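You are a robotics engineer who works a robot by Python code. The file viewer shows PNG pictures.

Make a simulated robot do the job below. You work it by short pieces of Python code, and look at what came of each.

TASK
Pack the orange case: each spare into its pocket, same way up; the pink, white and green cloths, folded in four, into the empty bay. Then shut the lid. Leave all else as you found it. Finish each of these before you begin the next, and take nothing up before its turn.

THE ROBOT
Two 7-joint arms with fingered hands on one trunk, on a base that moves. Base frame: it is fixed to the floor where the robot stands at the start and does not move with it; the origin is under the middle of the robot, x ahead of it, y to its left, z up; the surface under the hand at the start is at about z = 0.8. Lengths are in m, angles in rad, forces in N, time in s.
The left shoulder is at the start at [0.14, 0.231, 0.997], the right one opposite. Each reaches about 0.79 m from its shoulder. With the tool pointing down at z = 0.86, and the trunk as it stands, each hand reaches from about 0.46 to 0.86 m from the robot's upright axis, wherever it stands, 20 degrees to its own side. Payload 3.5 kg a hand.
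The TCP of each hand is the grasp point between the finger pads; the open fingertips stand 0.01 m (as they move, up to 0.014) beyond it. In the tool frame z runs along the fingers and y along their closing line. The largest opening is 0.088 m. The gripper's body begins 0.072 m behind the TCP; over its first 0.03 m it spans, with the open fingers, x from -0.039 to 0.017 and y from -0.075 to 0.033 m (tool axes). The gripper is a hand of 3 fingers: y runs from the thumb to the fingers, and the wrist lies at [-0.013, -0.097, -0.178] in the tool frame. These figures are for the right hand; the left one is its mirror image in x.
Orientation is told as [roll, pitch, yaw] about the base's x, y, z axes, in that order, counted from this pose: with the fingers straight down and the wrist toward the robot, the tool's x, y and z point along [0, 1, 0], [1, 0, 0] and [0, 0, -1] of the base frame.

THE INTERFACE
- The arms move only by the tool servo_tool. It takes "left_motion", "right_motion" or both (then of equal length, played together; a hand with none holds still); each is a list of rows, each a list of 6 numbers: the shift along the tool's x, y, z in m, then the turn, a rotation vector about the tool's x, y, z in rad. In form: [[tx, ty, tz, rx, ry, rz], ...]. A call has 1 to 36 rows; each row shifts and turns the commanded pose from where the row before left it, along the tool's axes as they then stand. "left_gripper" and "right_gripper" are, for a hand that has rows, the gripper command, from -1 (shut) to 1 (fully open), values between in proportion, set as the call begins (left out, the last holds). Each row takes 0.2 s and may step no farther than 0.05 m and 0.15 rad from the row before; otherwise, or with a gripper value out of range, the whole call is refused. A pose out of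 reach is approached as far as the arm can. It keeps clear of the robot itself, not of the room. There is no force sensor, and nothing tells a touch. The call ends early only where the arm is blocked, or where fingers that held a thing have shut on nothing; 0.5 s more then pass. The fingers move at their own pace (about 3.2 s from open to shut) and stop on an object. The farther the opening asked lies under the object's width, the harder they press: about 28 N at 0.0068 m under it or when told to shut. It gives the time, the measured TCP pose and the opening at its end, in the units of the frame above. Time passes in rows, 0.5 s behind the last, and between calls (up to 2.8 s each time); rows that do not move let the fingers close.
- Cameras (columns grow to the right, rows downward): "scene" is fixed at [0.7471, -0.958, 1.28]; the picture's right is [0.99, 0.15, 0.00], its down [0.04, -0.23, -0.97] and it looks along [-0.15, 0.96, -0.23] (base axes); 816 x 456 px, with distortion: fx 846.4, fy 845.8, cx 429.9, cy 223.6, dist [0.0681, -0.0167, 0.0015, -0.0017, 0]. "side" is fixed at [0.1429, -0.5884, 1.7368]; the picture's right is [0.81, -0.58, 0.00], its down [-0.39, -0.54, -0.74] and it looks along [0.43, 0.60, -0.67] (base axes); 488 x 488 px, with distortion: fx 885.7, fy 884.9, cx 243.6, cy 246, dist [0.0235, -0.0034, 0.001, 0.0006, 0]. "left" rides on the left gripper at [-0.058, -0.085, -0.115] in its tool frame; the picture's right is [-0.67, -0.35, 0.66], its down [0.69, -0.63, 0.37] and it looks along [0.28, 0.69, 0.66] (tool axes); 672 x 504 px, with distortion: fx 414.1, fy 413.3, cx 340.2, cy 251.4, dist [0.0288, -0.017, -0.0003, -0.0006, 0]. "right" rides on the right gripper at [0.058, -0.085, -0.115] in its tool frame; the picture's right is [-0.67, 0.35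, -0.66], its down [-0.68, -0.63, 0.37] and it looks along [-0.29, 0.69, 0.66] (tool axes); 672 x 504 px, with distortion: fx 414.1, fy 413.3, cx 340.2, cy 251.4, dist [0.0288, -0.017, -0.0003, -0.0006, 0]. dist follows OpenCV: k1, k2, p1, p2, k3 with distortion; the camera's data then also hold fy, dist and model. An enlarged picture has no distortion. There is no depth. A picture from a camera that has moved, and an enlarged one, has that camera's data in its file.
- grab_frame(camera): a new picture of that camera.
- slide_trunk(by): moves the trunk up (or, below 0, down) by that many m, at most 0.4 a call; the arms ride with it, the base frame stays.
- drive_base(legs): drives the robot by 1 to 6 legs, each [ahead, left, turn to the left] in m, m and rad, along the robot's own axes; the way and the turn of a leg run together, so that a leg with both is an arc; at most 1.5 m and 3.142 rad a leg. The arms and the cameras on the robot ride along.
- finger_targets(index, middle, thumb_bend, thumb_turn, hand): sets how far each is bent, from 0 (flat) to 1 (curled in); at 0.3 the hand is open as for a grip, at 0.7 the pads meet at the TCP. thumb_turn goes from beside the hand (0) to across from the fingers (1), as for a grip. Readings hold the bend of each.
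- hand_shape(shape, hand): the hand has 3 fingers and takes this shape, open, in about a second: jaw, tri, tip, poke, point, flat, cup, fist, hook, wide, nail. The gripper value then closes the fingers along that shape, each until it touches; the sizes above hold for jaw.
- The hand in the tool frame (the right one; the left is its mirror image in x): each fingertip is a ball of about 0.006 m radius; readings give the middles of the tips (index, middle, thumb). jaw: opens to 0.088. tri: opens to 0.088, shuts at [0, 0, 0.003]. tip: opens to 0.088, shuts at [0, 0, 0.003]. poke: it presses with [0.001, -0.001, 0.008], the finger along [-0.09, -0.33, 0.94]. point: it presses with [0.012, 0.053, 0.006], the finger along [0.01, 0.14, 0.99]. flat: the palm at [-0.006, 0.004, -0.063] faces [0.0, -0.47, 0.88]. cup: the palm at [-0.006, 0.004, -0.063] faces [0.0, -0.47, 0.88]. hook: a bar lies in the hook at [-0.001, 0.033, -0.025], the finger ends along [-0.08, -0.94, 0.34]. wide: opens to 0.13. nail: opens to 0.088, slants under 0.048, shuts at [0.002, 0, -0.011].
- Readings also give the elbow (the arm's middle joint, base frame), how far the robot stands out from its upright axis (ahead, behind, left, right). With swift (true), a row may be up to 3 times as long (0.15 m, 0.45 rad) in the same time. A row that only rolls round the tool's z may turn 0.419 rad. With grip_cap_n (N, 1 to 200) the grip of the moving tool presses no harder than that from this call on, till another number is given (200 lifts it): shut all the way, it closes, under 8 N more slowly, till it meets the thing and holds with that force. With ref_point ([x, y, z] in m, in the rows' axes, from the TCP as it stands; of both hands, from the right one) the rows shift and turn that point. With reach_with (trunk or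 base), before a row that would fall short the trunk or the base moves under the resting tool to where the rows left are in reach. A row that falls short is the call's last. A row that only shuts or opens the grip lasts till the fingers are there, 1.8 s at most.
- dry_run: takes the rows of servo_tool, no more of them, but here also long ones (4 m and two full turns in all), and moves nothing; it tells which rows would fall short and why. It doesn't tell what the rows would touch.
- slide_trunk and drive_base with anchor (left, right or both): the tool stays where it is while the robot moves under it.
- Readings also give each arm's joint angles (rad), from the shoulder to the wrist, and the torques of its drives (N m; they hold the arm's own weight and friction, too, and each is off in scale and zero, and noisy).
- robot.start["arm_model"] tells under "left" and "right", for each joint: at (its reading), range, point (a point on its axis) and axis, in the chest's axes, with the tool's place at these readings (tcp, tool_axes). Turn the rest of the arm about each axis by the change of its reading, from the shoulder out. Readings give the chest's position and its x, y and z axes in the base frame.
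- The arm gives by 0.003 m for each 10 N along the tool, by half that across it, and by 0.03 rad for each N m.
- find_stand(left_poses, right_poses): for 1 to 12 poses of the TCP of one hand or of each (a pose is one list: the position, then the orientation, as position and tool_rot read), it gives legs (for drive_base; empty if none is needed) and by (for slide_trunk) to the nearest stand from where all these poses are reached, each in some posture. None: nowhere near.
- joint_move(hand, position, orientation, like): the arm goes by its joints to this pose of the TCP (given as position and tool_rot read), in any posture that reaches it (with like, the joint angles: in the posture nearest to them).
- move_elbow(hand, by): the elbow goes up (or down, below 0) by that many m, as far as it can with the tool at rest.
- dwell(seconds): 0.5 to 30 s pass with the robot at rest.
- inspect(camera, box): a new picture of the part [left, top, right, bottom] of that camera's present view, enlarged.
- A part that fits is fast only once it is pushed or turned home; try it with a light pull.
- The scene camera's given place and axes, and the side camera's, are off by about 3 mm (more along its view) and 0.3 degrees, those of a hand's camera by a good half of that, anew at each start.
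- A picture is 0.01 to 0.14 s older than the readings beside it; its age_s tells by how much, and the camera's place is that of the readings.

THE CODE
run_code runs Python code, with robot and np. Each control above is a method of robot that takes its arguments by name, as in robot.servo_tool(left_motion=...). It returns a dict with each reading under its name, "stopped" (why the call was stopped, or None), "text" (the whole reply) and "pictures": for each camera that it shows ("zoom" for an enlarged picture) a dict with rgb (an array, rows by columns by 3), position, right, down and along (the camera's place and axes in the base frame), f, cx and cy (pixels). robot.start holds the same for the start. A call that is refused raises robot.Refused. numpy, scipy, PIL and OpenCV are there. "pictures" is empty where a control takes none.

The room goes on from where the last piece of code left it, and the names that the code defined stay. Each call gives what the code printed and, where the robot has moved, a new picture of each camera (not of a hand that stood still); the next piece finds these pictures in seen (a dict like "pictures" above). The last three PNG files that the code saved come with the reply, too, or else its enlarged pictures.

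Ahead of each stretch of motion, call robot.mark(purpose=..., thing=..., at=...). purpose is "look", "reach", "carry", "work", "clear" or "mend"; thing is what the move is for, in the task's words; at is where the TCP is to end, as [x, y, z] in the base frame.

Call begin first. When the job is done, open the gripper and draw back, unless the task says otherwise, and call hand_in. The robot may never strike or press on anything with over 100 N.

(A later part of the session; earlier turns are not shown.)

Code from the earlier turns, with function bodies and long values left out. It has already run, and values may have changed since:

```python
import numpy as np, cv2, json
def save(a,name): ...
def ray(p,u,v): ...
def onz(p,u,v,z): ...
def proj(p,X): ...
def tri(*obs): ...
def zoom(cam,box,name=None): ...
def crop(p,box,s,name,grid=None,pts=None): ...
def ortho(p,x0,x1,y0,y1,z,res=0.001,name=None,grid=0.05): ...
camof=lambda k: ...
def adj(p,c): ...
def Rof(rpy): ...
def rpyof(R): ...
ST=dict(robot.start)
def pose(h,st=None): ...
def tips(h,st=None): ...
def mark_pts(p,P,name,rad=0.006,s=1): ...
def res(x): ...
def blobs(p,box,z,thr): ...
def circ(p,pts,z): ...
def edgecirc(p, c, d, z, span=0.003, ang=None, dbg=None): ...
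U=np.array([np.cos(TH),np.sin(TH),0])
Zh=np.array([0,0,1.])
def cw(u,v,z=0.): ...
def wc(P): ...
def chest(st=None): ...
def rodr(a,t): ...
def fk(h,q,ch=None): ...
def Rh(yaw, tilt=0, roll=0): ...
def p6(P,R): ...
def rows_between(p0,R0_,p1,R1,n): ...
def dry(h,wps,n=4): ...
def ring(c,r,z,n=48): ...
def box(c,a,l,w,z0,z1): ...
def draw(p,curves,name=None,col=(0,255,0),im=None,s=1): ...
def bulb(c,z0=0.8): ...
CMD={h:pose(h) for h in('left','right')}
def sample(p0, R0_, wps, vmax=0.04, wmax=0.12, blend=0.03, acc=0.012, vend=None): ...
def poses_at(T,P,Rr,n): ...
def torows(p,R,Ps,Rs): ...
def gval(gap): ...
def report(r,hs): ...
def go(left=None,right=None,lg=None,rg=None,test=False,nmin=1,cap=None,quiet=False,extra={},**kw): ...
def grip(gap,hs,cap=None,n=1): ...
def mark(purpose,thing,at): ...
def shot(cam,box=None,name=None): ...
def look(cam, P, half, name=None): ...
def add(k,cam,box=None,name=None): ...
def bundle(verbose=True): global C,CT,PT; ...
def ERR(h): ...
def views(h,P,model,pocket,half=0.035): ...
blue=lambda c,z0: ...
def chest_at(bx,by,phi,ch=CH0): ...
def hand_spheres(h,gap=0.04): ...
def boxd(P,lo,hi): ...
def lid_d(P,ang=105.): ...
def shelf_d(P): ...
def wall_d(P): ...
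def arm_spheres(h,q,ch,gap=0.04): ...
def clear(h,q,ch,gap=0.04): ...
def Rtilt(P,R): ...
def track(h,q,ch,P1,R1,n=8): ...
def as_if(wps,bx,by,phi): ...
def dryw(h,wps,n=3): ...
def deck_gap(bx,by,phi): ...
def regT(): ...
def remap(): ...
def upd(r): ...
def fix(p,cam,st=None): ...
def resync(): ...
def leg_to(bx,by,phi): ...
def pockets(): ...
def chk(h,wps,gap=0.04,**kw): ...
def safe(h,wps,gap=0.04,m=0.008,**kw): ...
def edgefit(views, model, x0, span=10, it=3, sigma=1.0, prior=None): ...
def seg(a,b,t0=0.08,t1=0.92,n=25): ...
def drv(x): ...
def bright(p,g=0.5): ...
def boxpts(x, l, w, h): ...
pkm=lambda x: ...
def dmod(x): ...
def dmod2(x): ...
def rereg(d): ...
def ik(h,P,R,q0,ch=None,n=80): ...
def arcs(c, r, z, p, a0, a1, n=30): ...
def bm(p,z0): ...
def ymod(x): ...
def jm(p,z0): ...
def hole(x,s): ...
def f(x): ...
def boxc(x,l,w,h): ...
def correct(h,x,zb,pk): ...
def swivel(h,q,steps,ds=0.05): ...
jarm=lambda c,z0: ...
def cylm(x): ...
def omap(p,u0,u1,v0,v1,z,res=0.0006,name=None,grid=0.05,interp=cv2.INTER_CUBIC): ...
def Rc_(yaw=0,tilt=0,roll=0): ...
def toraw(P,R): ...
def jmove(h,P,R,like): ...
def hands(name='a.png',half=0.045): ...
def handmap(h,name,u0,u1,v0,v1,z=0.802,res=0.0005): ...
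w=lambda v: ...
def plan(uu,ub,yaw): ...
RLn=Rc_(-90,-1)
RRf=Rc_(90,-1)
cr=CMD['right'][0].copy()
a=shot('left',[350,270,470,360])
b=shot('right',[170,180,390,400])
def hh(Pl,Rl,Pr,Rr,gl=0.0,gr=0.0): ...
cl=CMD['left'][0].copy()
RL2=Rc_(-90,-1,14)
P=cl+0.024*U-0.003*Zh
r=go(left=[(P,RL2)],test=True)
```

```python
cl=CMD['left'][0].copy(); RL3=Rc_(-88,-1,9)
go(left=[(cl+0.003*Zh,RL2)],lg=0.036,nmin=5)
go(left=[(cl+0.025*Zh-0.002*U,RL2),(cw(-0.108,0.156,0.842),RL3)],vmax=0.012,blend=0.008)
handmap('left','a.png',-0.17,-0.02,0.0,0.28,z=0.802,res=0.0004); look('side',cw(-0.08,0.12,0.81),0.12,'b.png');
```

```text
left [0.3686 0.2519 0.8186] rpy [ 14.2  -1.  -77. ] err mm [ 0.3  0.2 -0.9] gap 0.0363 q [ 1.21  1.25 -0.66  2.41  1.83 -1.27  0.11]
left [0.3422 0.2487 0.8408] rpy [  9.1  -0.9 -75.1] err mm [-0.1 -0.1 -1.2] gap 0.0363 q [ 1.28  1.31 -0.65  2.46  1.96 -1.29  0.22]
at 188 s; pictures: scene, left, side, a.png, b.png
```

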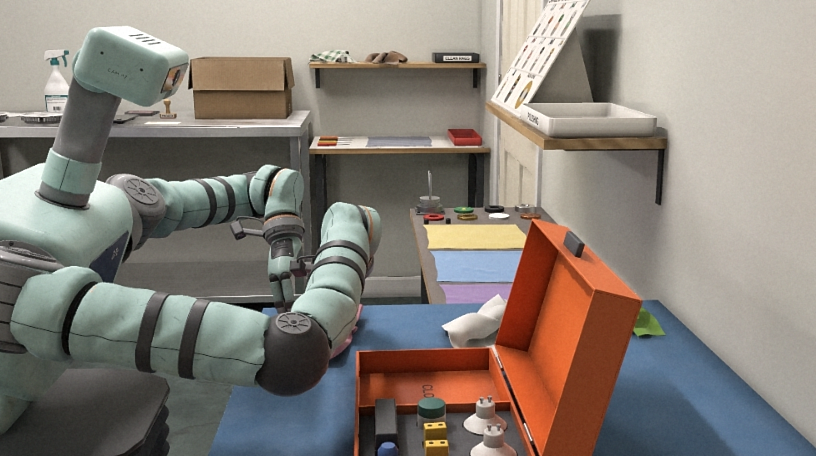

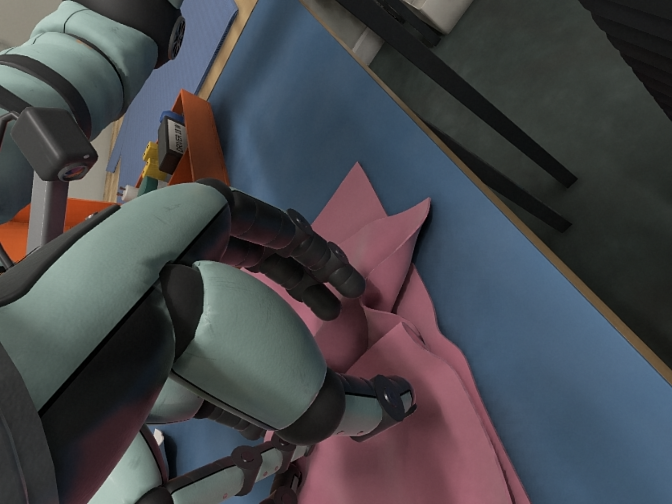

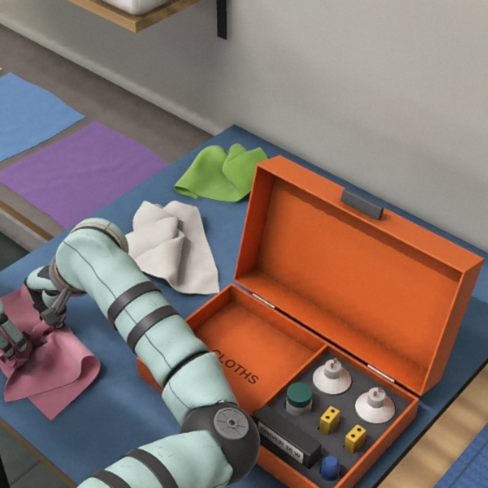

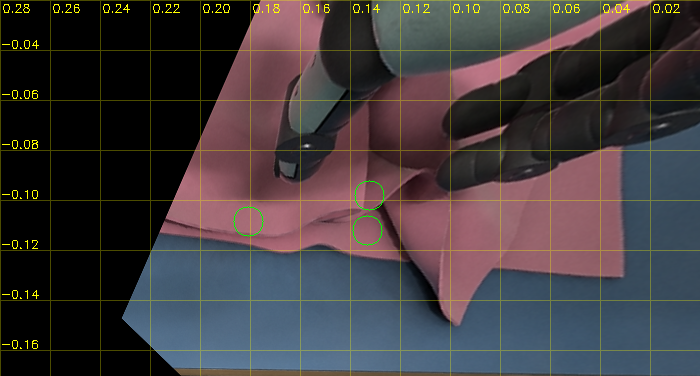

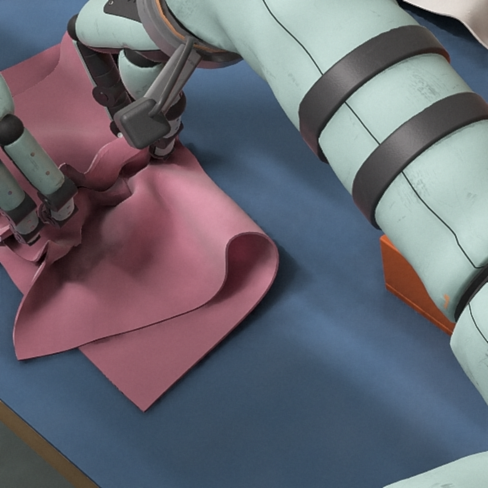

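```python
for h in ['left','right']:
    P,R=pose(h); print(h,np.round(wc(P),4),np.round(wc(CMD[h][0]),4))
print({k:(np.round(v,3).tolist() if isinstance(v,(list,np.ndarray,float)) else v) for k,v in ST.items() if k not in('pictures','text')})
from PIL import Image
for c in ['scene','side','left']:
    r=robot.grab_frame(camera=c)
    Image.fromarray(r['pictures'][c]['rgb']).save(f'/tmp/cur_{c}.png')
```

```text
left [-0.1082  0.1559  0.8408] [-0.108  0.156  0.842]
right [-0.0223  0.1548  0.8189] [-0.0223  0.1536  0.8198]
{'stopped': None, 'time_s': 188.1, 'left_position': [0.342, 0.249, 0.841], 'left_tool_rot': [0.159, -0.016, -1.311], 'left_finger_gap': 0.036, 'left_shape': 'jaw', 'left_bend': [0.54, 0.54, 0.53, 1.0], 'left_fingertips': [[-0.005, 0.023, 0.003], [0.009, 0.024, 0.004], [-0.0, -0.025, 0.002]], 'left_joint angles': [1.281, 1.307, -0.649, 2.456, 1.963, -1.29, 0.215], 'left_joint torques': [8.69, 5.06, 4.14, -0.7, 0.08, 0.23, 0.03], 'left_elbow': [0.171, 0.59, 0.961], 'right_position': [0.426, 0.267, 0.819], 'right_tool_rot': [0.002, -0.017, 1.801], 'right_finger_gap': 0.0, 'right_shape': 'jaw', 'right_bend': [0.71, 0.69, 0.68, 1.0], 'right_fingertips': [[0.006, -0.0, 0.002], [-0.01, 0.007, 0.003], [-0.001, -0.01, 0.003]], 'right_joint angles': [1.637, 0.515, -0.956, 1.677, 1.864, -1.415, 0.244], 'right_joint torques': [13.51, 2.64, 5.95, 0.39, 0.07, 0.25, 0.17], 'right_elbow': [0.449, -0.107, 0.925], 'trunk travel left (down, up)': [-0.082, 0.373], 'robot x, y, heading': [-0.033, 0.055, 0.222], 'stands out': [0.56, 0.24, 0.55, 0.32], 'chest position': [0.047, 0.072, 0.987], 'chest axes': [[0.91, 0.205, -0.36], [-0.22, 0.975, -0.001], [0.351, 0.08, 0.933]], 'arm_model': {'left': {'at': [2.2904, 1.37672, -1.03044, 1.92056, 2.39634, -2.18306, 1.84673], 'range':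 [[-1.15192, 2.96706], [-0.40143, 2.56563], [-2.56563, 2.56563], [0.03491, 2.51327], [-2.86234, 2.86234], [-2.86234, 2.86234], [-3.00197, 3.00197]], 'point': [[0.0353, 0.1729, 0.0], [0.0501, 0.2306, 0.0317], [0.0821, 0.2982, 0.0823], [0.1633, 0.4373, 0.2214], [0.1834, 0.3718, 0.2886], [0.201, 0.2033, 0.3838], [0.2478, 0.2033, 0.3549]], 'axis': [[0.0014, -0.9553, -0.2956], [-0.6623, -0.2223, 0.7155], [-0.3541, -0.7487, -0.5604], [0.9076, -0.1306, -0.3989], [-0.0905, 0.8671, -0.4899], [-0.8636, 0.2345, -0.4464], [-0.8509, -0.0005, 0.5253]], 'slides': [False, False, False, False, False, False, False], 'tcp': [0.3559, 0.1907, 0.2534], 'tool_axes': [[-0.0012, 1.0, -0.0009], [0.9316, 0.0015, 0.3634], [0.3634, -0.0004, -0.9316]]}, 'right': {'at': [2.36248, 1.38265, -1.11509, 2.11813, -2.17677, 2.1019, -2.57209], 'range': [[-1.15192, 2.96706], [-0.40143, 2.56563], [-2.56563, 2.56563], [0.03491, 2.51327], [-2.86234, 2.86234], [-2.86234, 2.86234], [-3.00197, 3.00197]], 'point': [[0.0353, -0.1731, 0.0], [0.0491, -0.2304, 0.0326], [0.0787, -0.2977, 0.0851], [0.1545, -0.4357, 0.2282], [0.1695, -0.3571, 0.2811], [0.1764, -0.1721, 0.3404], [0.2232, -0.1721, 0.3115]], 'axis': [[-0.0013, -0.9554, 0.2955], [0.7146, -0.2076, -0.668], [0.3269, -0.7452, 0.5813], [-0.9138, -0.0925, 0.3954], [0.0355, 0.9518, 0.3048], [0.1806, 0.7299, -0.6593], [0.851, 0.0003, -0.5253]], 'slides': [False, False, False, False, False, False, False], 'tcp': [0.3313, -0.1593, 0.2099], 'tool_axes': [[0.0003, 1.0, 0.001], [0.9316, -0.0006, 0.3635], [0.3635, 0.0009, -0.9316]]}}, "right joints allow a turn about the tool's z of": [1.396, -1.396], 'right hand out of reach, approached as far as the arm can': 'row 14 (row 14: joint 7 at its end (1 is at the shoulder); short by 0.016 m and 0.0 rad)', "left joints allow a turn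 about the tool's z of": [1.571, -0.175], 'stopped in row 4 (left hand)': 'the held thing left the tool; the commanded pose is now the measured one'}
at 188 s; pictures: cur_scene.png, cur_side.png, cur_left.png
```

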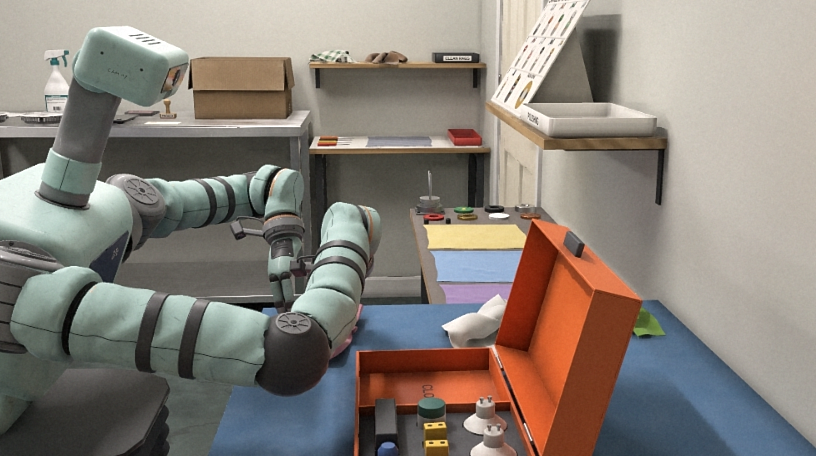

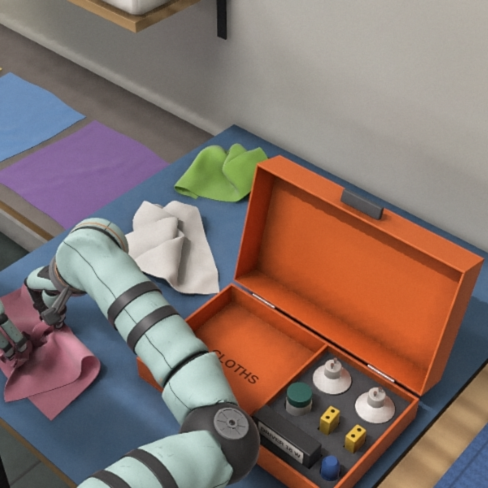

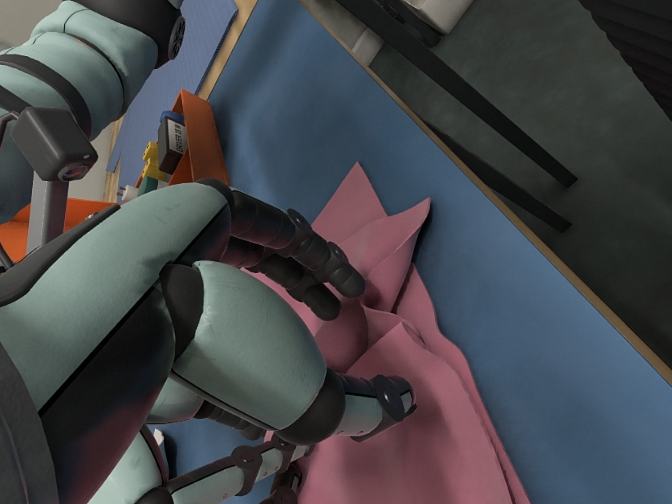

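```python
import inspect as _i
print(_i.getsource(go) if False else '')
p=look('side',cw(-0.06,0.15,0.81),0.17,'a.png')
handmap('left','b.png',-0.19,0.05,0.0,0.32,z=0.803,res=0.0004)
handmap('right','c.png',-0.19,0.09,0.0,0.32,z=0.803,res=0.0004)
print([np.round(wc(t),4) for t in tips('left')],[np.round(wc(t),4) for t in tips('right')])
```

```text
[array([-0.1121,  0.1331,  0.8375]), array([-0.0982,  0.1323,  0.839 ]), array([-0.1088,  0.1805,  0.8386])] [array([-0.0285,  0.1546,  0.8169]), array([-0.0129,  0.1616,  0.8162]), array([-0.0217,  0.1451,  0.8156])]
at 188 s; pictures: a.png, b.png, c.png
```

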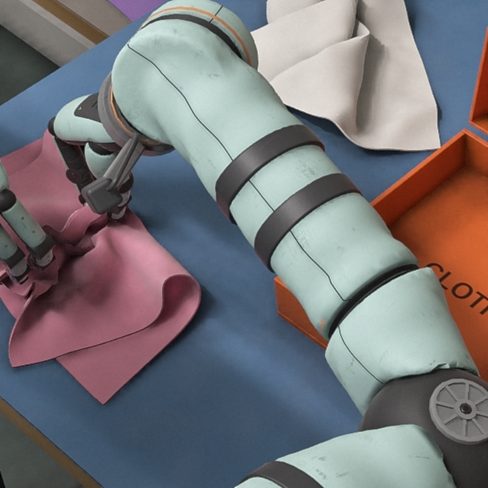

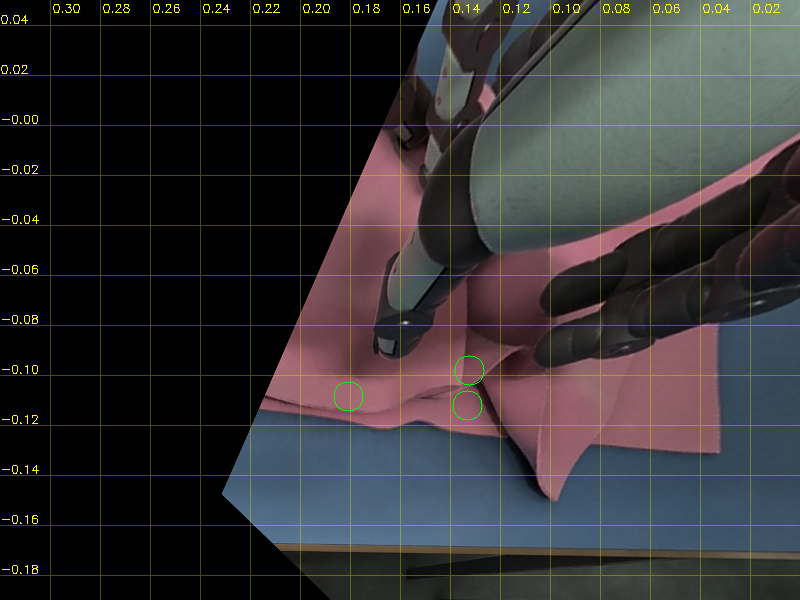

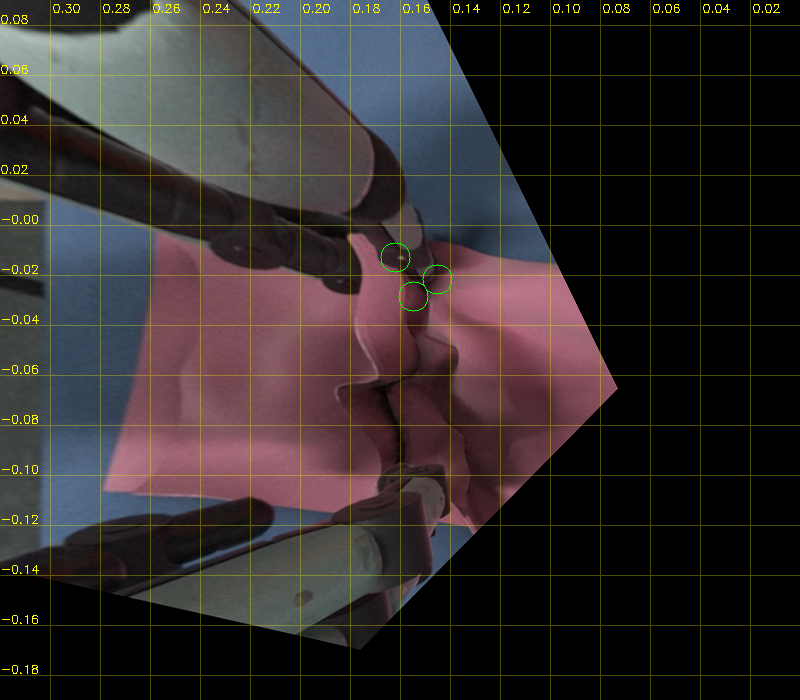

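```python
p=look('left',cw(-0.112,0.145,0.805),0.05,'a.png')
omap(p,-0.16,-0.07,0.085,0.21,0.803,res=0.00015,name='b.png',grid=0.01)
p2=look('side',cw(-0.11,0.13,0.81),0.07,'c.png')
```

```text
at 188 s; pictures: a.png, b.png, c.png
```

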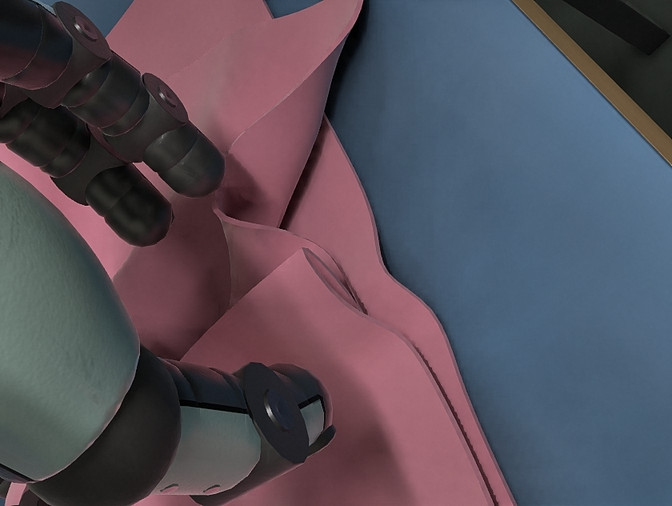

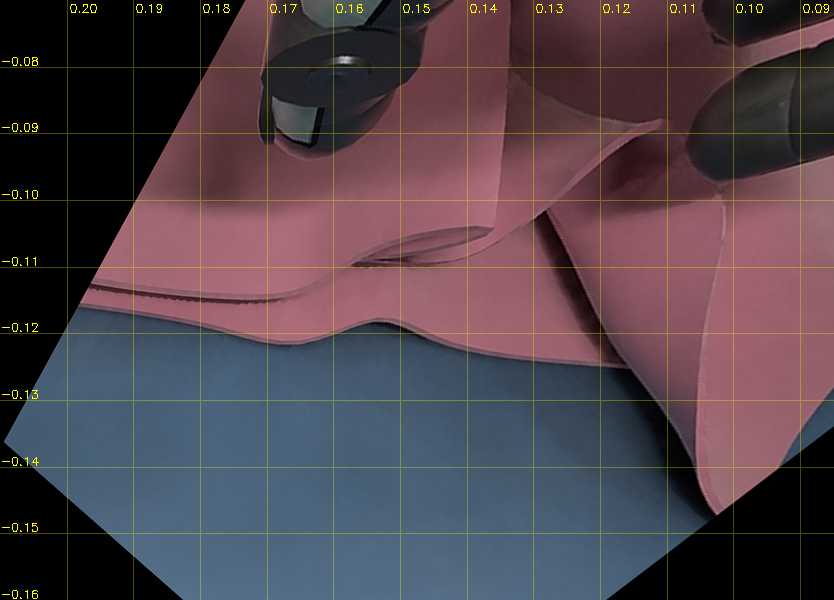

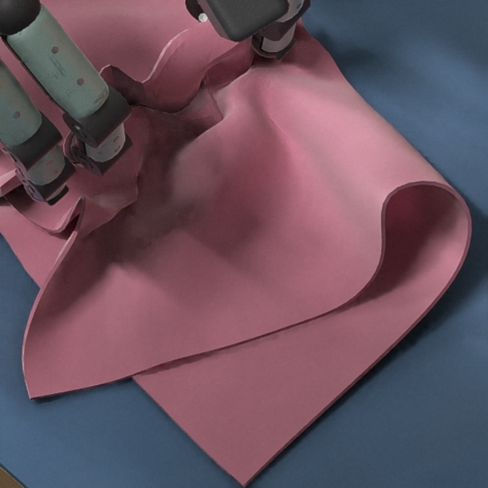

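```python
ps=p2; pl=p
print('corner',wc(tri((ps,30,398),(robot.grab_frame(camera='left')['pictures']['left'],431,198))[0]) if False else '')
pL=robot.grab_frame(camera='left')['pictures']['left']
t=tri((ps,30,398),(pL,431,198)); print(t)
print(np.round(wc(t[0] if isinstance(t,tuple) else t),4))
for nm,(a,b) in dict(botcorner=(246,486),cross=(132,375),loopfoot=(430,310),edge1=(250,335),edge2=(350,300)).items():
    print(nm,np.round(wc(onz(ps,a,b,0.803)),4))
Pr,Rr=CMD['right']
idx=np.array([-0.005,0.024,0.003])
for yaw in (-88,-70,-50,-110):
  for tilt,roll in ((8,9),(8,18),(12,0)):
    R=Rc_(yaw,tilt,roll)
    wps=[]
    out=[]
    for (u,v) in ((-0.125,0.097),(-0.112,0.07),(-0.095,0.048)):
        P=cw(u,v,0.8085)-R@idx
        wps.append((P,R)); out.append(round(float(np.ravel(hh(P,R,Pr,Rr,0.036,0.0))[0]),3))
    print(yaw,tilt,roll,out)
    try: print('   ',as_if.__doc__ if False else '',chk('left',wps))
    except Exception as e: print('   err',e)
```

```text
corner 
(array([0.315 , 0.1843, 0.8034]), [0.0001, 0.0001])
[-0.1492  0.0993  0.8034]
botcorner [-0.1286  0.0305  0.803 ]
cross [-0.1251  0.0846  0.803 ]
loopfoot [-0.054   0.0391  0.803 ]
edge1 [-0.0939  0.0707  0.803 ]
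edge2 [-0.0668  0.0591  0.803 ]
-88 8 9 [0.026, 0.006, -0.015]
left lid (np.float64(0.266), 'sphere', 5, 'row', 4) shelf 0.398 lowest arm 0.872 ikerr 0.000 [ 1.6   0.94 -1.    2.27  1.82 -1.49  0.52]
     (np.float64(0.266), np.float64(0.39833041330658814))
-88 8 18 [0.035, 0.015, -0.006]
left lid (np.float64(0.269), 'sphere', 5, 'row', 4) shelf 0.424 lowest arm 0.760 ikerr 0.001 [ 1.32  0.7  -0.69  2.35  1.77 -1.99  0.64]
     (np.float64(0.269), np.float64(0.4243279661829008))
-88 12 0 [0.016, -0.005, -0.023]
left lid (np.float64(0.259), 'sphere', 7, 'row', 5) shelf 0.381 lowest arm 0.872 ikerr 0.000 [ 1.67  0.91 -1.05  2.14  2.01 -1.52  0.5 ]
     (np.float64(0.259), np.float64(0.3813945294147417))
-70 8 9 [0.027, 0.007, -0.011]
left lid (np.float64(0.262), 'sphere', 6, 'row', 5) shelf 0.421 lowest arm 0.732 ikerr 0.002 [ 1.23  0.51 -0.57  2.33  1.93 -2.43  1.19]
     (np.float64(0.262), np.float64(0.421158295351697))
-70 8 18 [0.033, 0.015, -0.002]
left lid (np.float64(0.266), 'sphere', 5, 'row', 5) shelf 0.425 lowest arm 0.727 ikerr 0.014 [ 1.22  0.46 -0.62  2.4   1.9  -2.6   1.27]
     (np.float64(0.266), np.float64(0.42451170460243326))
-70 12 0 [0.019, 0.0, -0.021]
left lid (np.float64(0.255), 'sphere', 7, 'row', 6) shelf 0.386 lowest arm 0.872 ikerr 0.000 [ 1.71  0.93 -1.09  2.24  1.87 -1.53  0.92]
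     (np.float64(0.255), np.float64(0.3862798647045728))
-50 8 9 [0.027, 0.008, -0.006]
left lid (np.float64(0.259), 'sphere', 6, 'row', 8) shelf 0.420 lowest arm 0.725 ikerr 0.015 [ 1.33  0.53 -0.71  2.38  1.97 -2.6   1.77]
     (np.float64(0.259), np.float64(0.419562759397766))
-50 8 18 [0.031, 0.014, 0.003]
left lid (np.float64(0.263), 'sphere', 6, 'row', 8) shelf 0.409 lowest arm 0.729 ikerr 0.023 [ 1.47  0.56 -0.88  2.41  1.94 -2.6   1.84]
     (np.float64(0.263), np.float64(0.4091259093182474))
-50 12 0 [0.022, 0.002, -0.016]
left lid (np.float64(0.254), 'sphere', 6, 'row', 8) shelf 0.398 lowest arm 0.782 ikerr 0.000 [ 1.54  0.78 -0.89  2.31  1.86 -1.97  1.52]
     (np.float64(0.254), np.float64(0.39761342587443843))
-110 8 9 [0.024, 0.0, -0.02]
left lid (np.float64(0.269), 'sphere', 14, 'row', 6) shelf 0.377 lowest arm 0.872 ikerr 0.000 [ 1.57  0.91 -0.96  2.13  2.05 -1.5  -0.01]
     (np.float64(0.269), np.float64(0.37719015955812524))
-110 8 18 [0.035, 0.012, -0.012]
left lid (np.float64(0.271), 'sphere', 4, 'row', 6) shelf 0.399 lowest arm 0.871 ikerr 0.000 [ 1.52  0.93 -0.92  2.24  1.88 -1.46 -0.01]
     (np.float64(0.271), np.float64(0.39856345243448366))
-110 12 0 [0.013, -0.013, -0.024]
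left lid (np.float64(0.252), 'sphere', 14, 'row', 6) shelf 0.363 lowest arm 0.872 ikerr 0.000 [ 1.68  0.85 -1.04  2.    2.21 -1.59  0.05]
     (np.float64(0.252), np.float64(0.36311948591005144))
at 188 s; pictures: none, as the robot has not moved
```

```python
for ry,rr in ((90,12),(95,18),(100,20)):
  Rr2=Rc_(ry,-1,rr)
  print('right',ry,rr); chk('right',[(Pr,Rr2)])
  for yaw,tilt,roll in ((-88,8,9),(-95,8,12),(-88,10,6)):
    R=Rc_(yaw,tilt,roll); out=[];wps=[]
    for (u,v) in ((-0.118,0.093),(-0.105,0.07),(-0.090,0.05)):
        P=cw(u,v,0.8085)-R@idx; wps.append((P,R))
        out.append(round(float(np.ravel(hh(P,R,Pr,Rr2,0.036,0.0))[0]),3))
    print('  ',yaw,tilt,roll,out)
    if ry==90: chk('left',wps)
omap(ps,-0.17,0.02,0.0,0.19,0.803,res=0.00025,name='a.png',grid=0.02)
```

```text
right 90 12
right lid (np.float64(0.161), 'sphere', 17, 'row', 3) shelf 0.362 lowest arm 0.871 ikerr 0.000 [ 1.62  0.48 -0.9   1.51  2.09 -1.52  0.2 ]
   -88 8 9 [0.042, 0.024, 0.004]
left lid (np.float64(0.262), 'sphere', 5, 'row', 3) shelf 0.399 lowest arm 0.872 ikerr 0.000 [ 1.59  0.94 -0.99  2.26  1.83 -1.49  0.49]
   -95 8 12 [0.045, 0.025, 0.005]
left lid (np.float64(0.264), 'sphere', 5, 'row', 4) shelf 0.398 lowest arm 0.872 ikerr 0.000 [ 1.57  0.94 -0.97  2.25  1.84 -1.48  0.33]
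   -88 10 6 [0.037, 0.018, -0.002]
left lid (np.float64(0.26), 'sphere', 6, 'row', 4) shelf 0.391 lowest arm 0.872 ikerr 0.000 [ 1.63  0.93 -1.02  2.21  1.9  -1.51  0.49]
right 95 18
right lid (np.float64(0.128), 'sphere', 17, 'row', 4) shelf 0.340 lowest arm 0.867 ikerr 0.000 [ 1.62  0.41 -0.86  1.35  2.26 -1.67  0.13]
   -88 8 9 [0.06, 0.042, 0.022]
   -95 8 12 [0.063, 0.043, 0.023]
   -88 10 6 [0.056, 0.036, 0.016]
right 100 20
right lid (np.float64(0.112), 'sphere', 17, 'row', 4) shelf 0.326 lowest arm 0.868 ikerr 0.000 [ 1.64  0.36 -0.85  1.25  2.35 -1.77  0.07]
   -88 8 9 [0.071, 0.053, 0.033]
   -95 8 12 [0.066, 0.054, 0.032]
   -88 10 6 [0.066, 0.046, 0.026]
at 188 s; pictures: a.png
```

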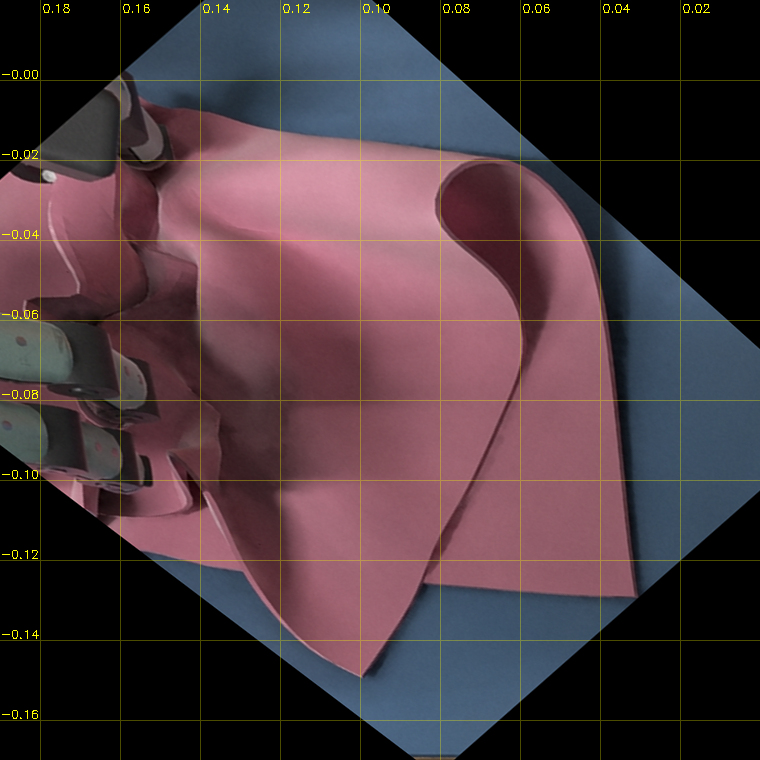

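```python
idx=np.array([0.0,0.012,0.003])
Rr2=Rc_(98,-1,19)
S=[(-0.114,0.101,-100),(-0.102,0.073,-90),(-0.086,0.050,-82)]
wps=[]
for u,v,yw in S:
    R=Rc_(yw,6,8); P=cw(u,v,0.8085)-R@idx; wps.append((P,R))
    print(np.round(wc(P),4),round(float(np.ravel(hh(P,R,Pr,Rr2,0.012,0.0))[0]),3))
chk('left',wps); chk('right',[(Pr,Rr2)])
P0,R0=wps[0]
print(hh(P0+[0,0,0.03],R0,Pr,Rr,0.02,0))
r=go(left=[(P0+[0,0,0.028],R0),(P0,R0)]+wps[1:],test=True)
print(r if r is None else str(r)[:600])
```

```text
[-0.1124  0.1125  0.8127] 0.066
[-0.1024  0.0846  0.8127] 0.046
[-0.088   0.0615  0.8127] 0.029
left lid (np.float64(0.258), 'sphere', 6, 'row', 5) shelf 0.396 lowest arm 0.870 ikerr 0.000 [ 1.61  0.92 -1.02  2.27  1.74 -1.46  0.64]
right lid (np.float64(0.119), 'sphere', 17, 'row', 4) shelf 0.332 lowest arm 0.867 ikerr 0.000 [ 1.63  0.38 -0.85  1.29  2.31 -1.73  0.09]
(np.float64(0.006), 12, 18)
8 rows: every row is in reach
{'stopped': None, 'text': 'every row is in reach\nleft fingertips at the last pose, as now bent (base frame): [[0.39, 0.135, 0.806], [0.403, 0.138, 0.808], [0.377, 0.181, 0.813]]', 'every row is in reach': '', 'left fingertips at the last pose, as now bent (base frame)': [[0.39, 0.135, 0.806], [0.403, 0.138, 0.808], [0.377, 0.181, 0.813]], 'pictures': {}}
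at 188 s; pictures: scene, side
```

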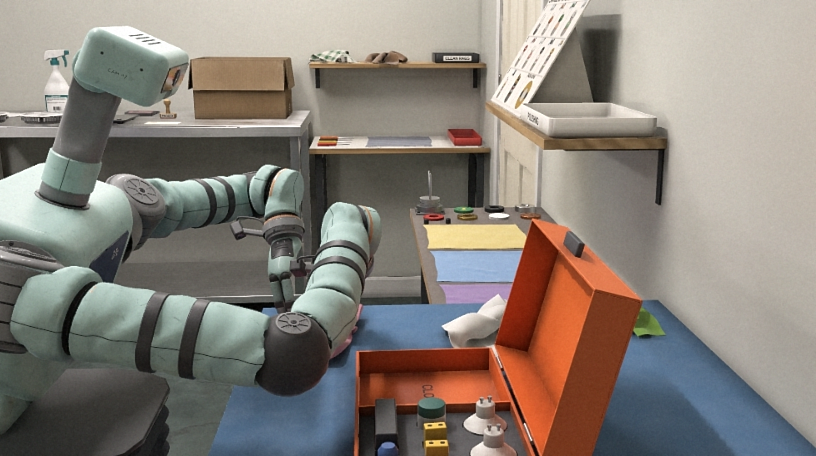

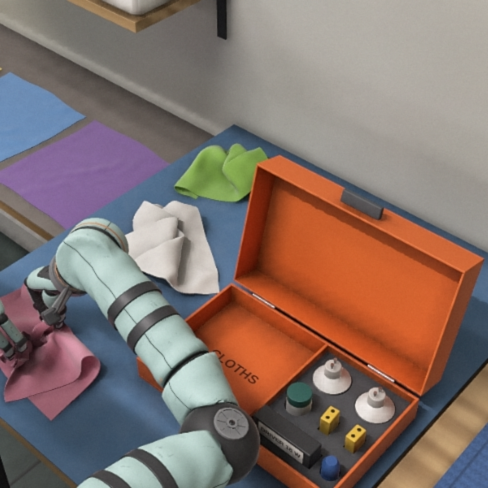

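```python
mark('mend','pink cloth',wps[-1][0])
go(left=[(P0+[0,0,0.028],R0)],right=[(Pr,Rr2)],lg=0.012,cap=7,nmin=5)
go(left=[(P0,R0,0.06),(wps[1][0],wps[1][1],0.06),(wps[2][0],wps[2][1],0.06)],blend=0.003)
print(ERR('left'),ST['left_finger_gap'],ST['right_finger_gap'],ST['right_elbow'],ST['left_elbow'])
look('side',cw(-0.07,0.13,0.81),0.13,'a.png')
handmap('left','b.png',-0.19,0.05,0.0,0.32,z=0.803,res=0.0004)
handmap('right','c.png',-0.19,0.09,0.0,0.32,z=0.803,res=0.0004)
```

```text
left [0.3479 0.2051 0.8396] rpy [  8.1   5.9 -86.8] err mm [ 0.1 -0.4 -1.1] gap 0.0136 q [ 1.51  1.08 -0.83  2.35  2.05 -1.48  0.23]
right [0.427  0.2664 0.8194] rpy [ 18.9  -1.3 111.1] err mm [ 0.6  0.6 -0.4] gap 0.0 q [ 1.67  0.41 -0.94  1.31  2.34 -1.63  0.05]
left [0.383  0.1606 0.8127] rpy [  8.    5.9 -68.9] err mm [-0.1 -0.6 -0. ] gap 0.0127 q [ 1.57  0.88 -0.98  2.27  1.73 -1.52  0.68]
[-6.74077434e-05 -5.95019649e-04 -8.87138915e-06] 0.0127 0.0 [np.float64(0.4442338541388392), np.float64(-0.0740202466062854), np.float64(0.926)] [np.float64(0.28423385413883917), np.float64(0.5029797533937146), np.float64(0.946)]
at 192 s; pictures: scene, right, left, side, a.png, b.png, c.png
```

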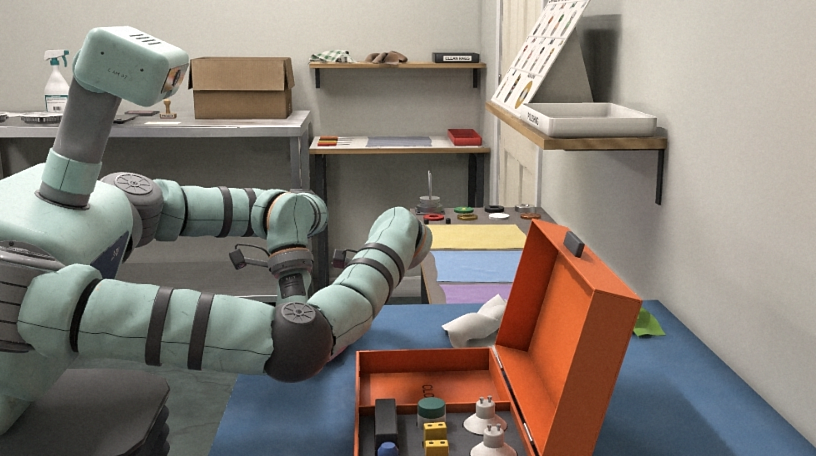

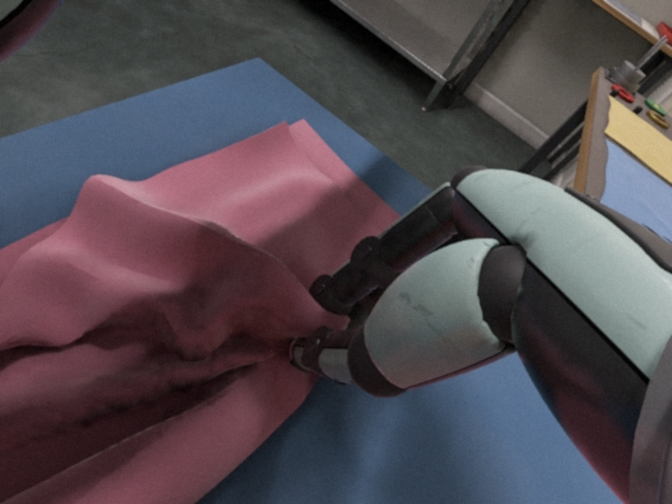

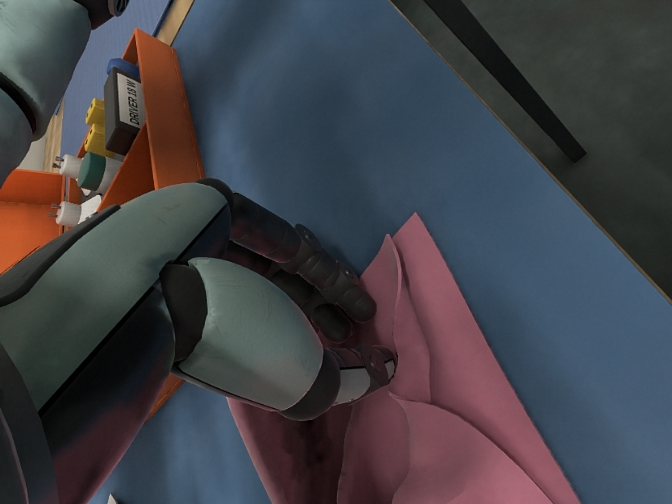

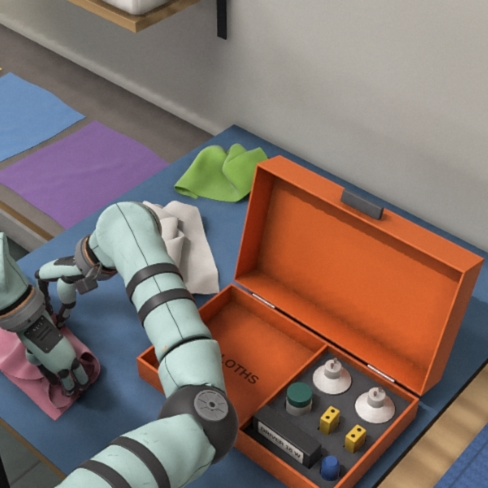

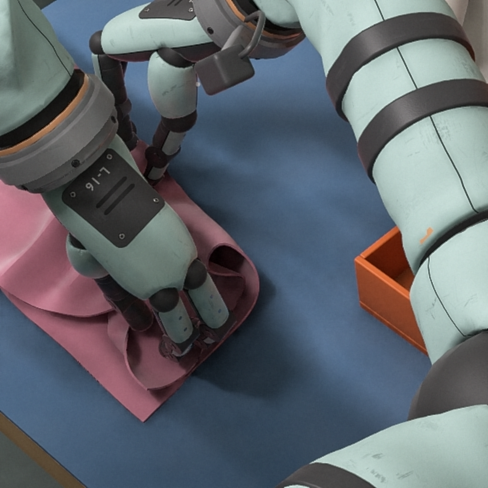

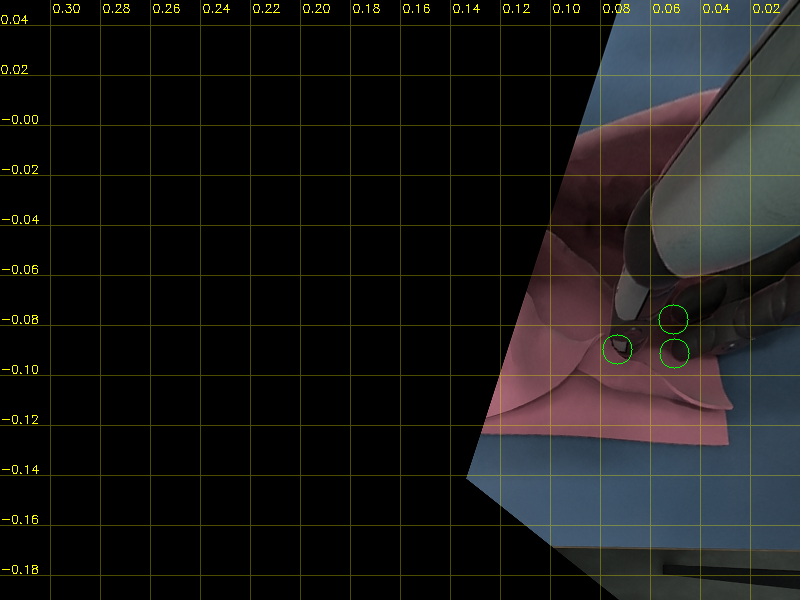

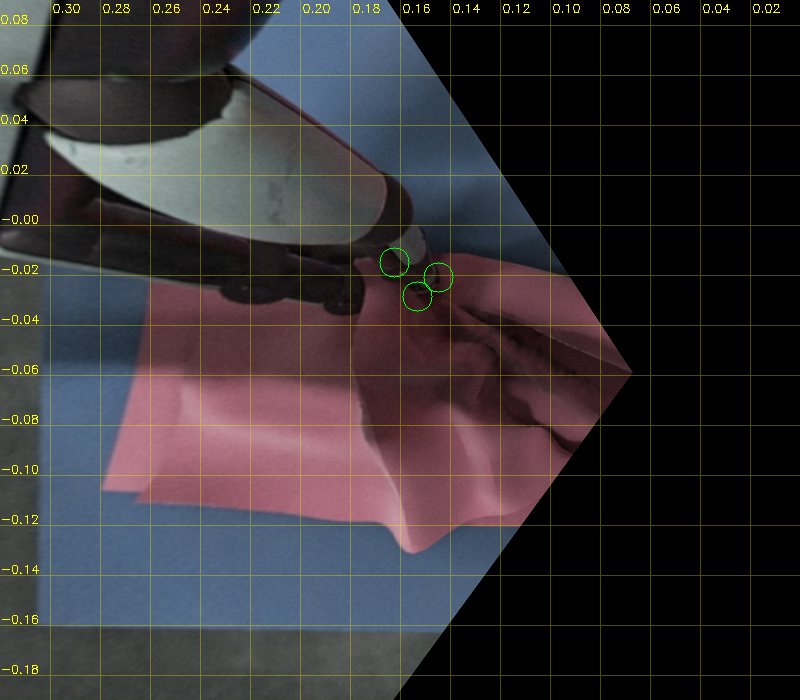

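```python
Pc,Rcur=CMD['left']
RL4=Rc_(-100,-1,5)
Ph=cw(-0.112,0.152,0.838)
mark('reach','pink cloth',cw(-0.113,0.152,0.81))
print(hh(Ph,RL4,Pr,Rr2,0.05,0)); chk('left',[(Pc+[0,0,0.025],Rcur),(Ph,RL4)])
go(left=[(Pc+[0,0,0.012],Rcur,0.08)],nmin=1,vend=0.06) if False else None
go(left=[(Pc+np.array([0,0,0.028])-0.004*U,Rcur,0.1),(Ph+[0,0,0.004],RL4),(Ph,RL4)],lg=0.05,cap=7,blend=0.012)
p=look('left',cw(-0.112,0.145,0.805),0.06,'a.png')
omap(p,-0.16,-0.06,0.07,0.22,0.803,res=0.00018,name='b.png',grid=0.01)
p2=look('side',cw(-0.07,0.13,0.81),0.13,'c.png')
print([np.round(wc(t),4) for t in tips('left')])
```

```text
(np.float64(0.065), 8, 1)
left lid (np.float64(0.258), 'sphere', 5, 'row', 0) shelf 0.376 lowest arm 0.886 ikerr 0.000 [ 1.31  1.27 -0.69  2.33  2.21 -1.34 -0.08]
left [0.3391 0.2443 0.8379] rpy [  5.2  -1.  -87.1] err mm [-0.2  0.3 -0.1] gap 0.0499 q [ 1.27  1.23 -0.64  2.35  2.18 -1.39 -0.02]
[array([-0.1222,  0.122 ,  0.8341]), array([-0.1081,  0.1204,  0.8365]), array([-0.1069,  0.1828,  0.8337])]
at 193 s; pictures: scene, left, side, a.png, b.png, c.png
```

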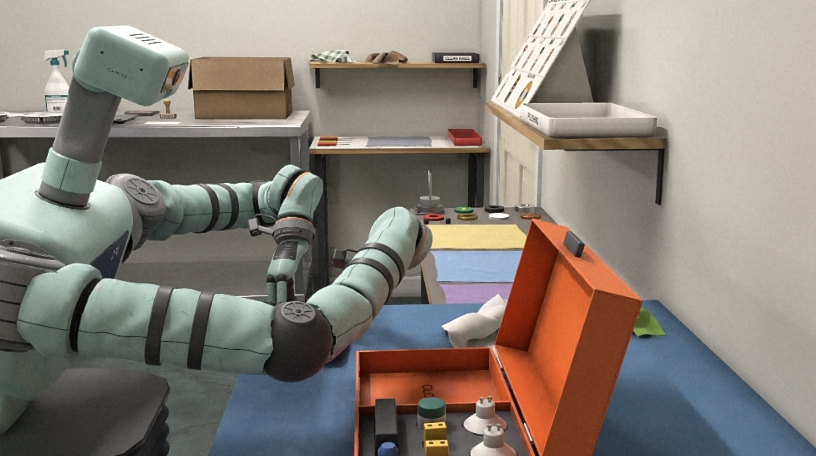

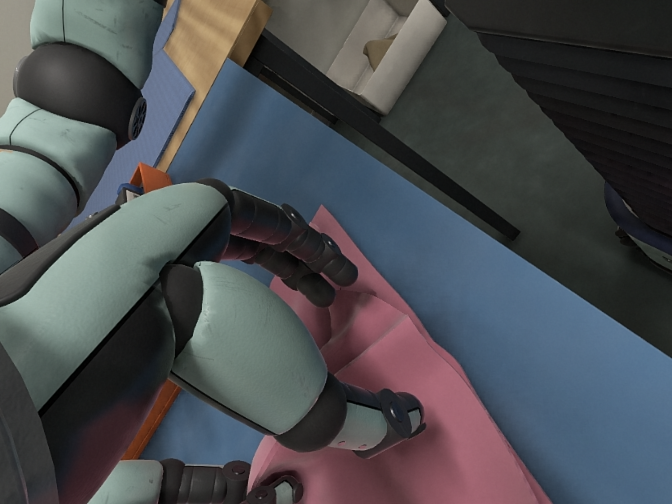

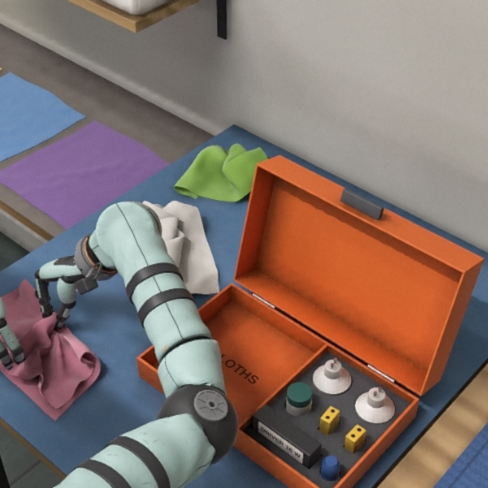

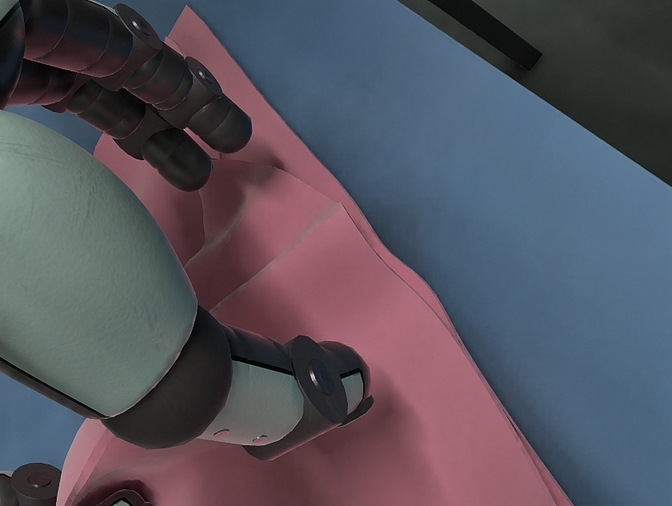

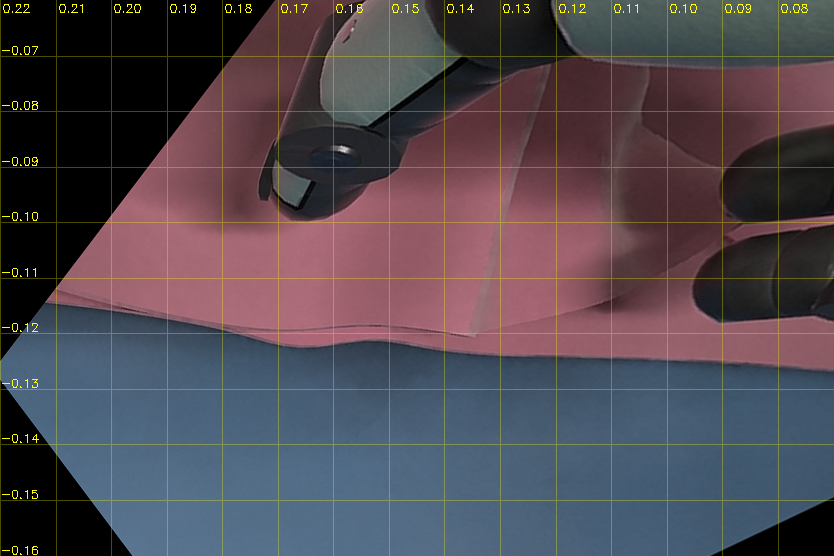

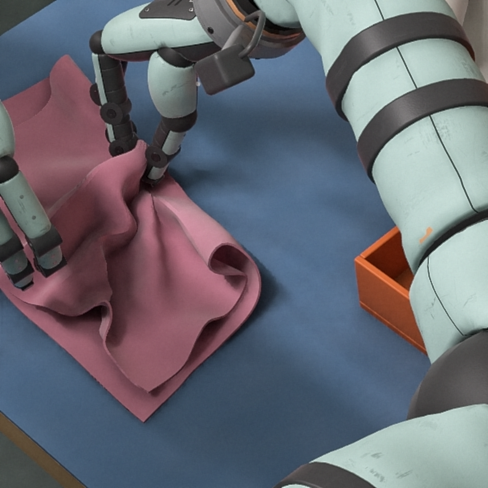

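```python
RL5=Rc_(-98.3,0.8,4)
ti=np.array([-0.005,0.0372,0.0035])
P5=cw(-0.120,0.108,0.8060)-RL5@ti
print(np.round(wc(P5),4),'thumb',np.round(wc(P5+RL5@np.array([0,-0.0382,0.002])),4))
mark('reach','pink cloth',P5)
go(left=[(P5+[0,0,0.014],RL5,0.06),(P5,RL5,0.04)],lg=0.0645,cap=15,blend=0.005,nmin=5)
print([np.round(wc(t),4) for t in tips('left')],ERR('left'))
p=look('left',cw(-0.112,0.145,0.805),0.06,'a.png')
```

```text
[-0.1099  0.1441  0.8104] thumb [-0.1043  0.1819  0.8089]
left [0.3433 0.2364 0.8108] rpy [  4.1   0.7 -85.4] err mm [ 0.2 -0.4  0.4] gap 0.0635 q [ 1.26  1.17 -0.72  2.34  2.07 -1.39  0.04]
[array([-0.1205,  0.1066,  0.8066]), array([-0.1064,  0.1038,  0.8077]), array([-0.1038,  0.1824,  0.8085])] [ 0.00016868 -0.00036464  0.00044072]
at 195 s; pictures: scene, left, side, a.png
```

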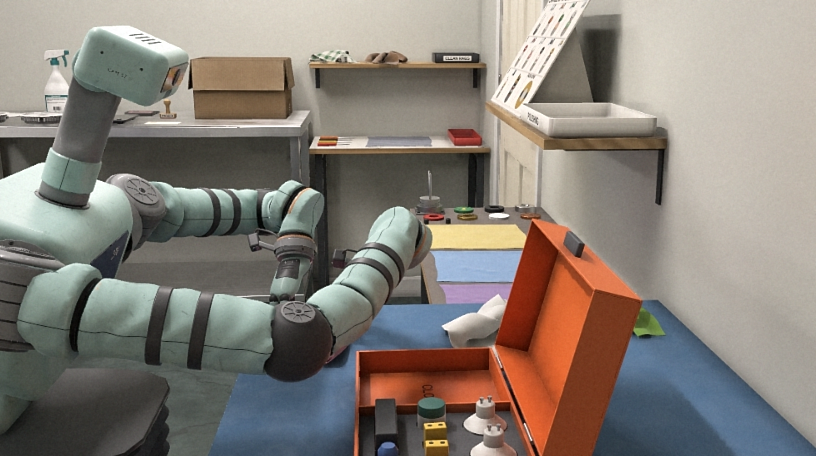

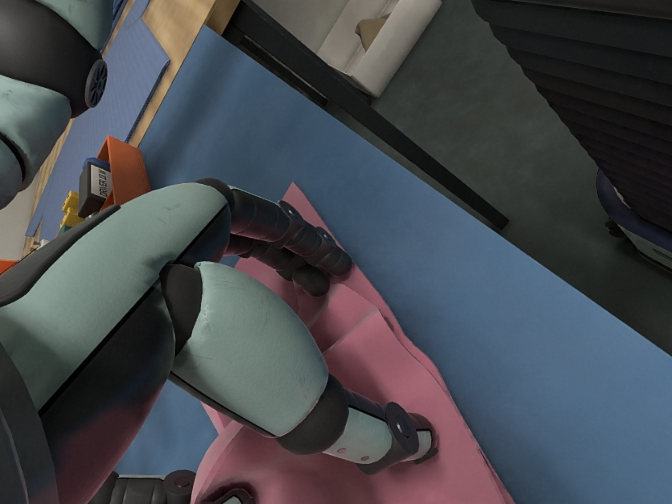

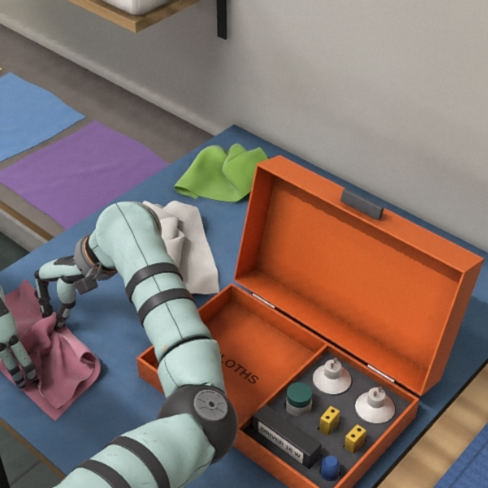

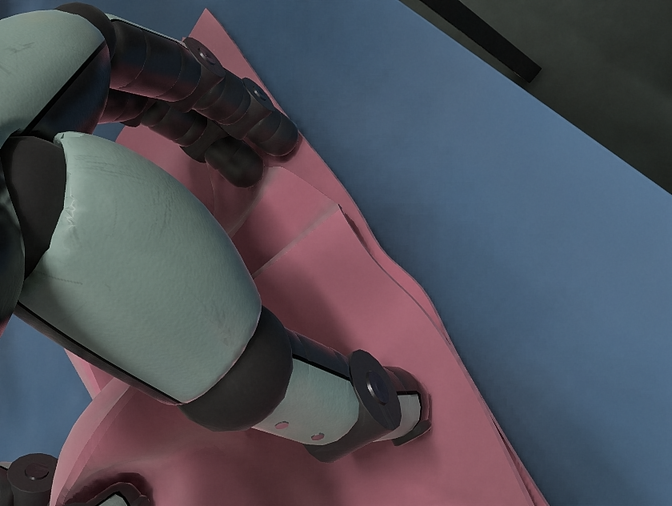

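```python
ydir=RL5[:,1].copy(); ydir[2]=0; ydir/=np.linalg.norm(ydir)
P6=P5-ydir*0.023+[0,0,-0.0008]
mark('work','pink cloth',P6)
go(left=[(P5+[0,0,-0.0008]-ydir*0.002,RL5,0.014),(P6,RL5,0.014)],lg=0.016,cap=15,blend=0.001,nmin=9)
print([np.round(wc(t),4) for t in tips('left')],ERR('left'))
p=look('left',cw(-0.112,0.16,0.81),0.06,'a.png')
p2=look('side',cw(-0.07,0.13,0.81),0.13,'c.png')
```

```text
left [0.3414 0.259  0.8106] rpy [  4.1   0.7 -85.4] err mm [ 0.2 -0.7  1. ] gap 0.0121 q [ 1.2   1.25 -0.66  2.33  2.13 -1.38 -0.06]
[array([-0.1125,  0.1554,  0.8074]), array([-0.0987,  0.1555,  0.8092]), array([-0.1066,  0.1696,  0.8109])] [ 0.00015326 -0.0006873   0.00104072]
at 198 s; pictures: scene, left, side, a.png, c.png
```

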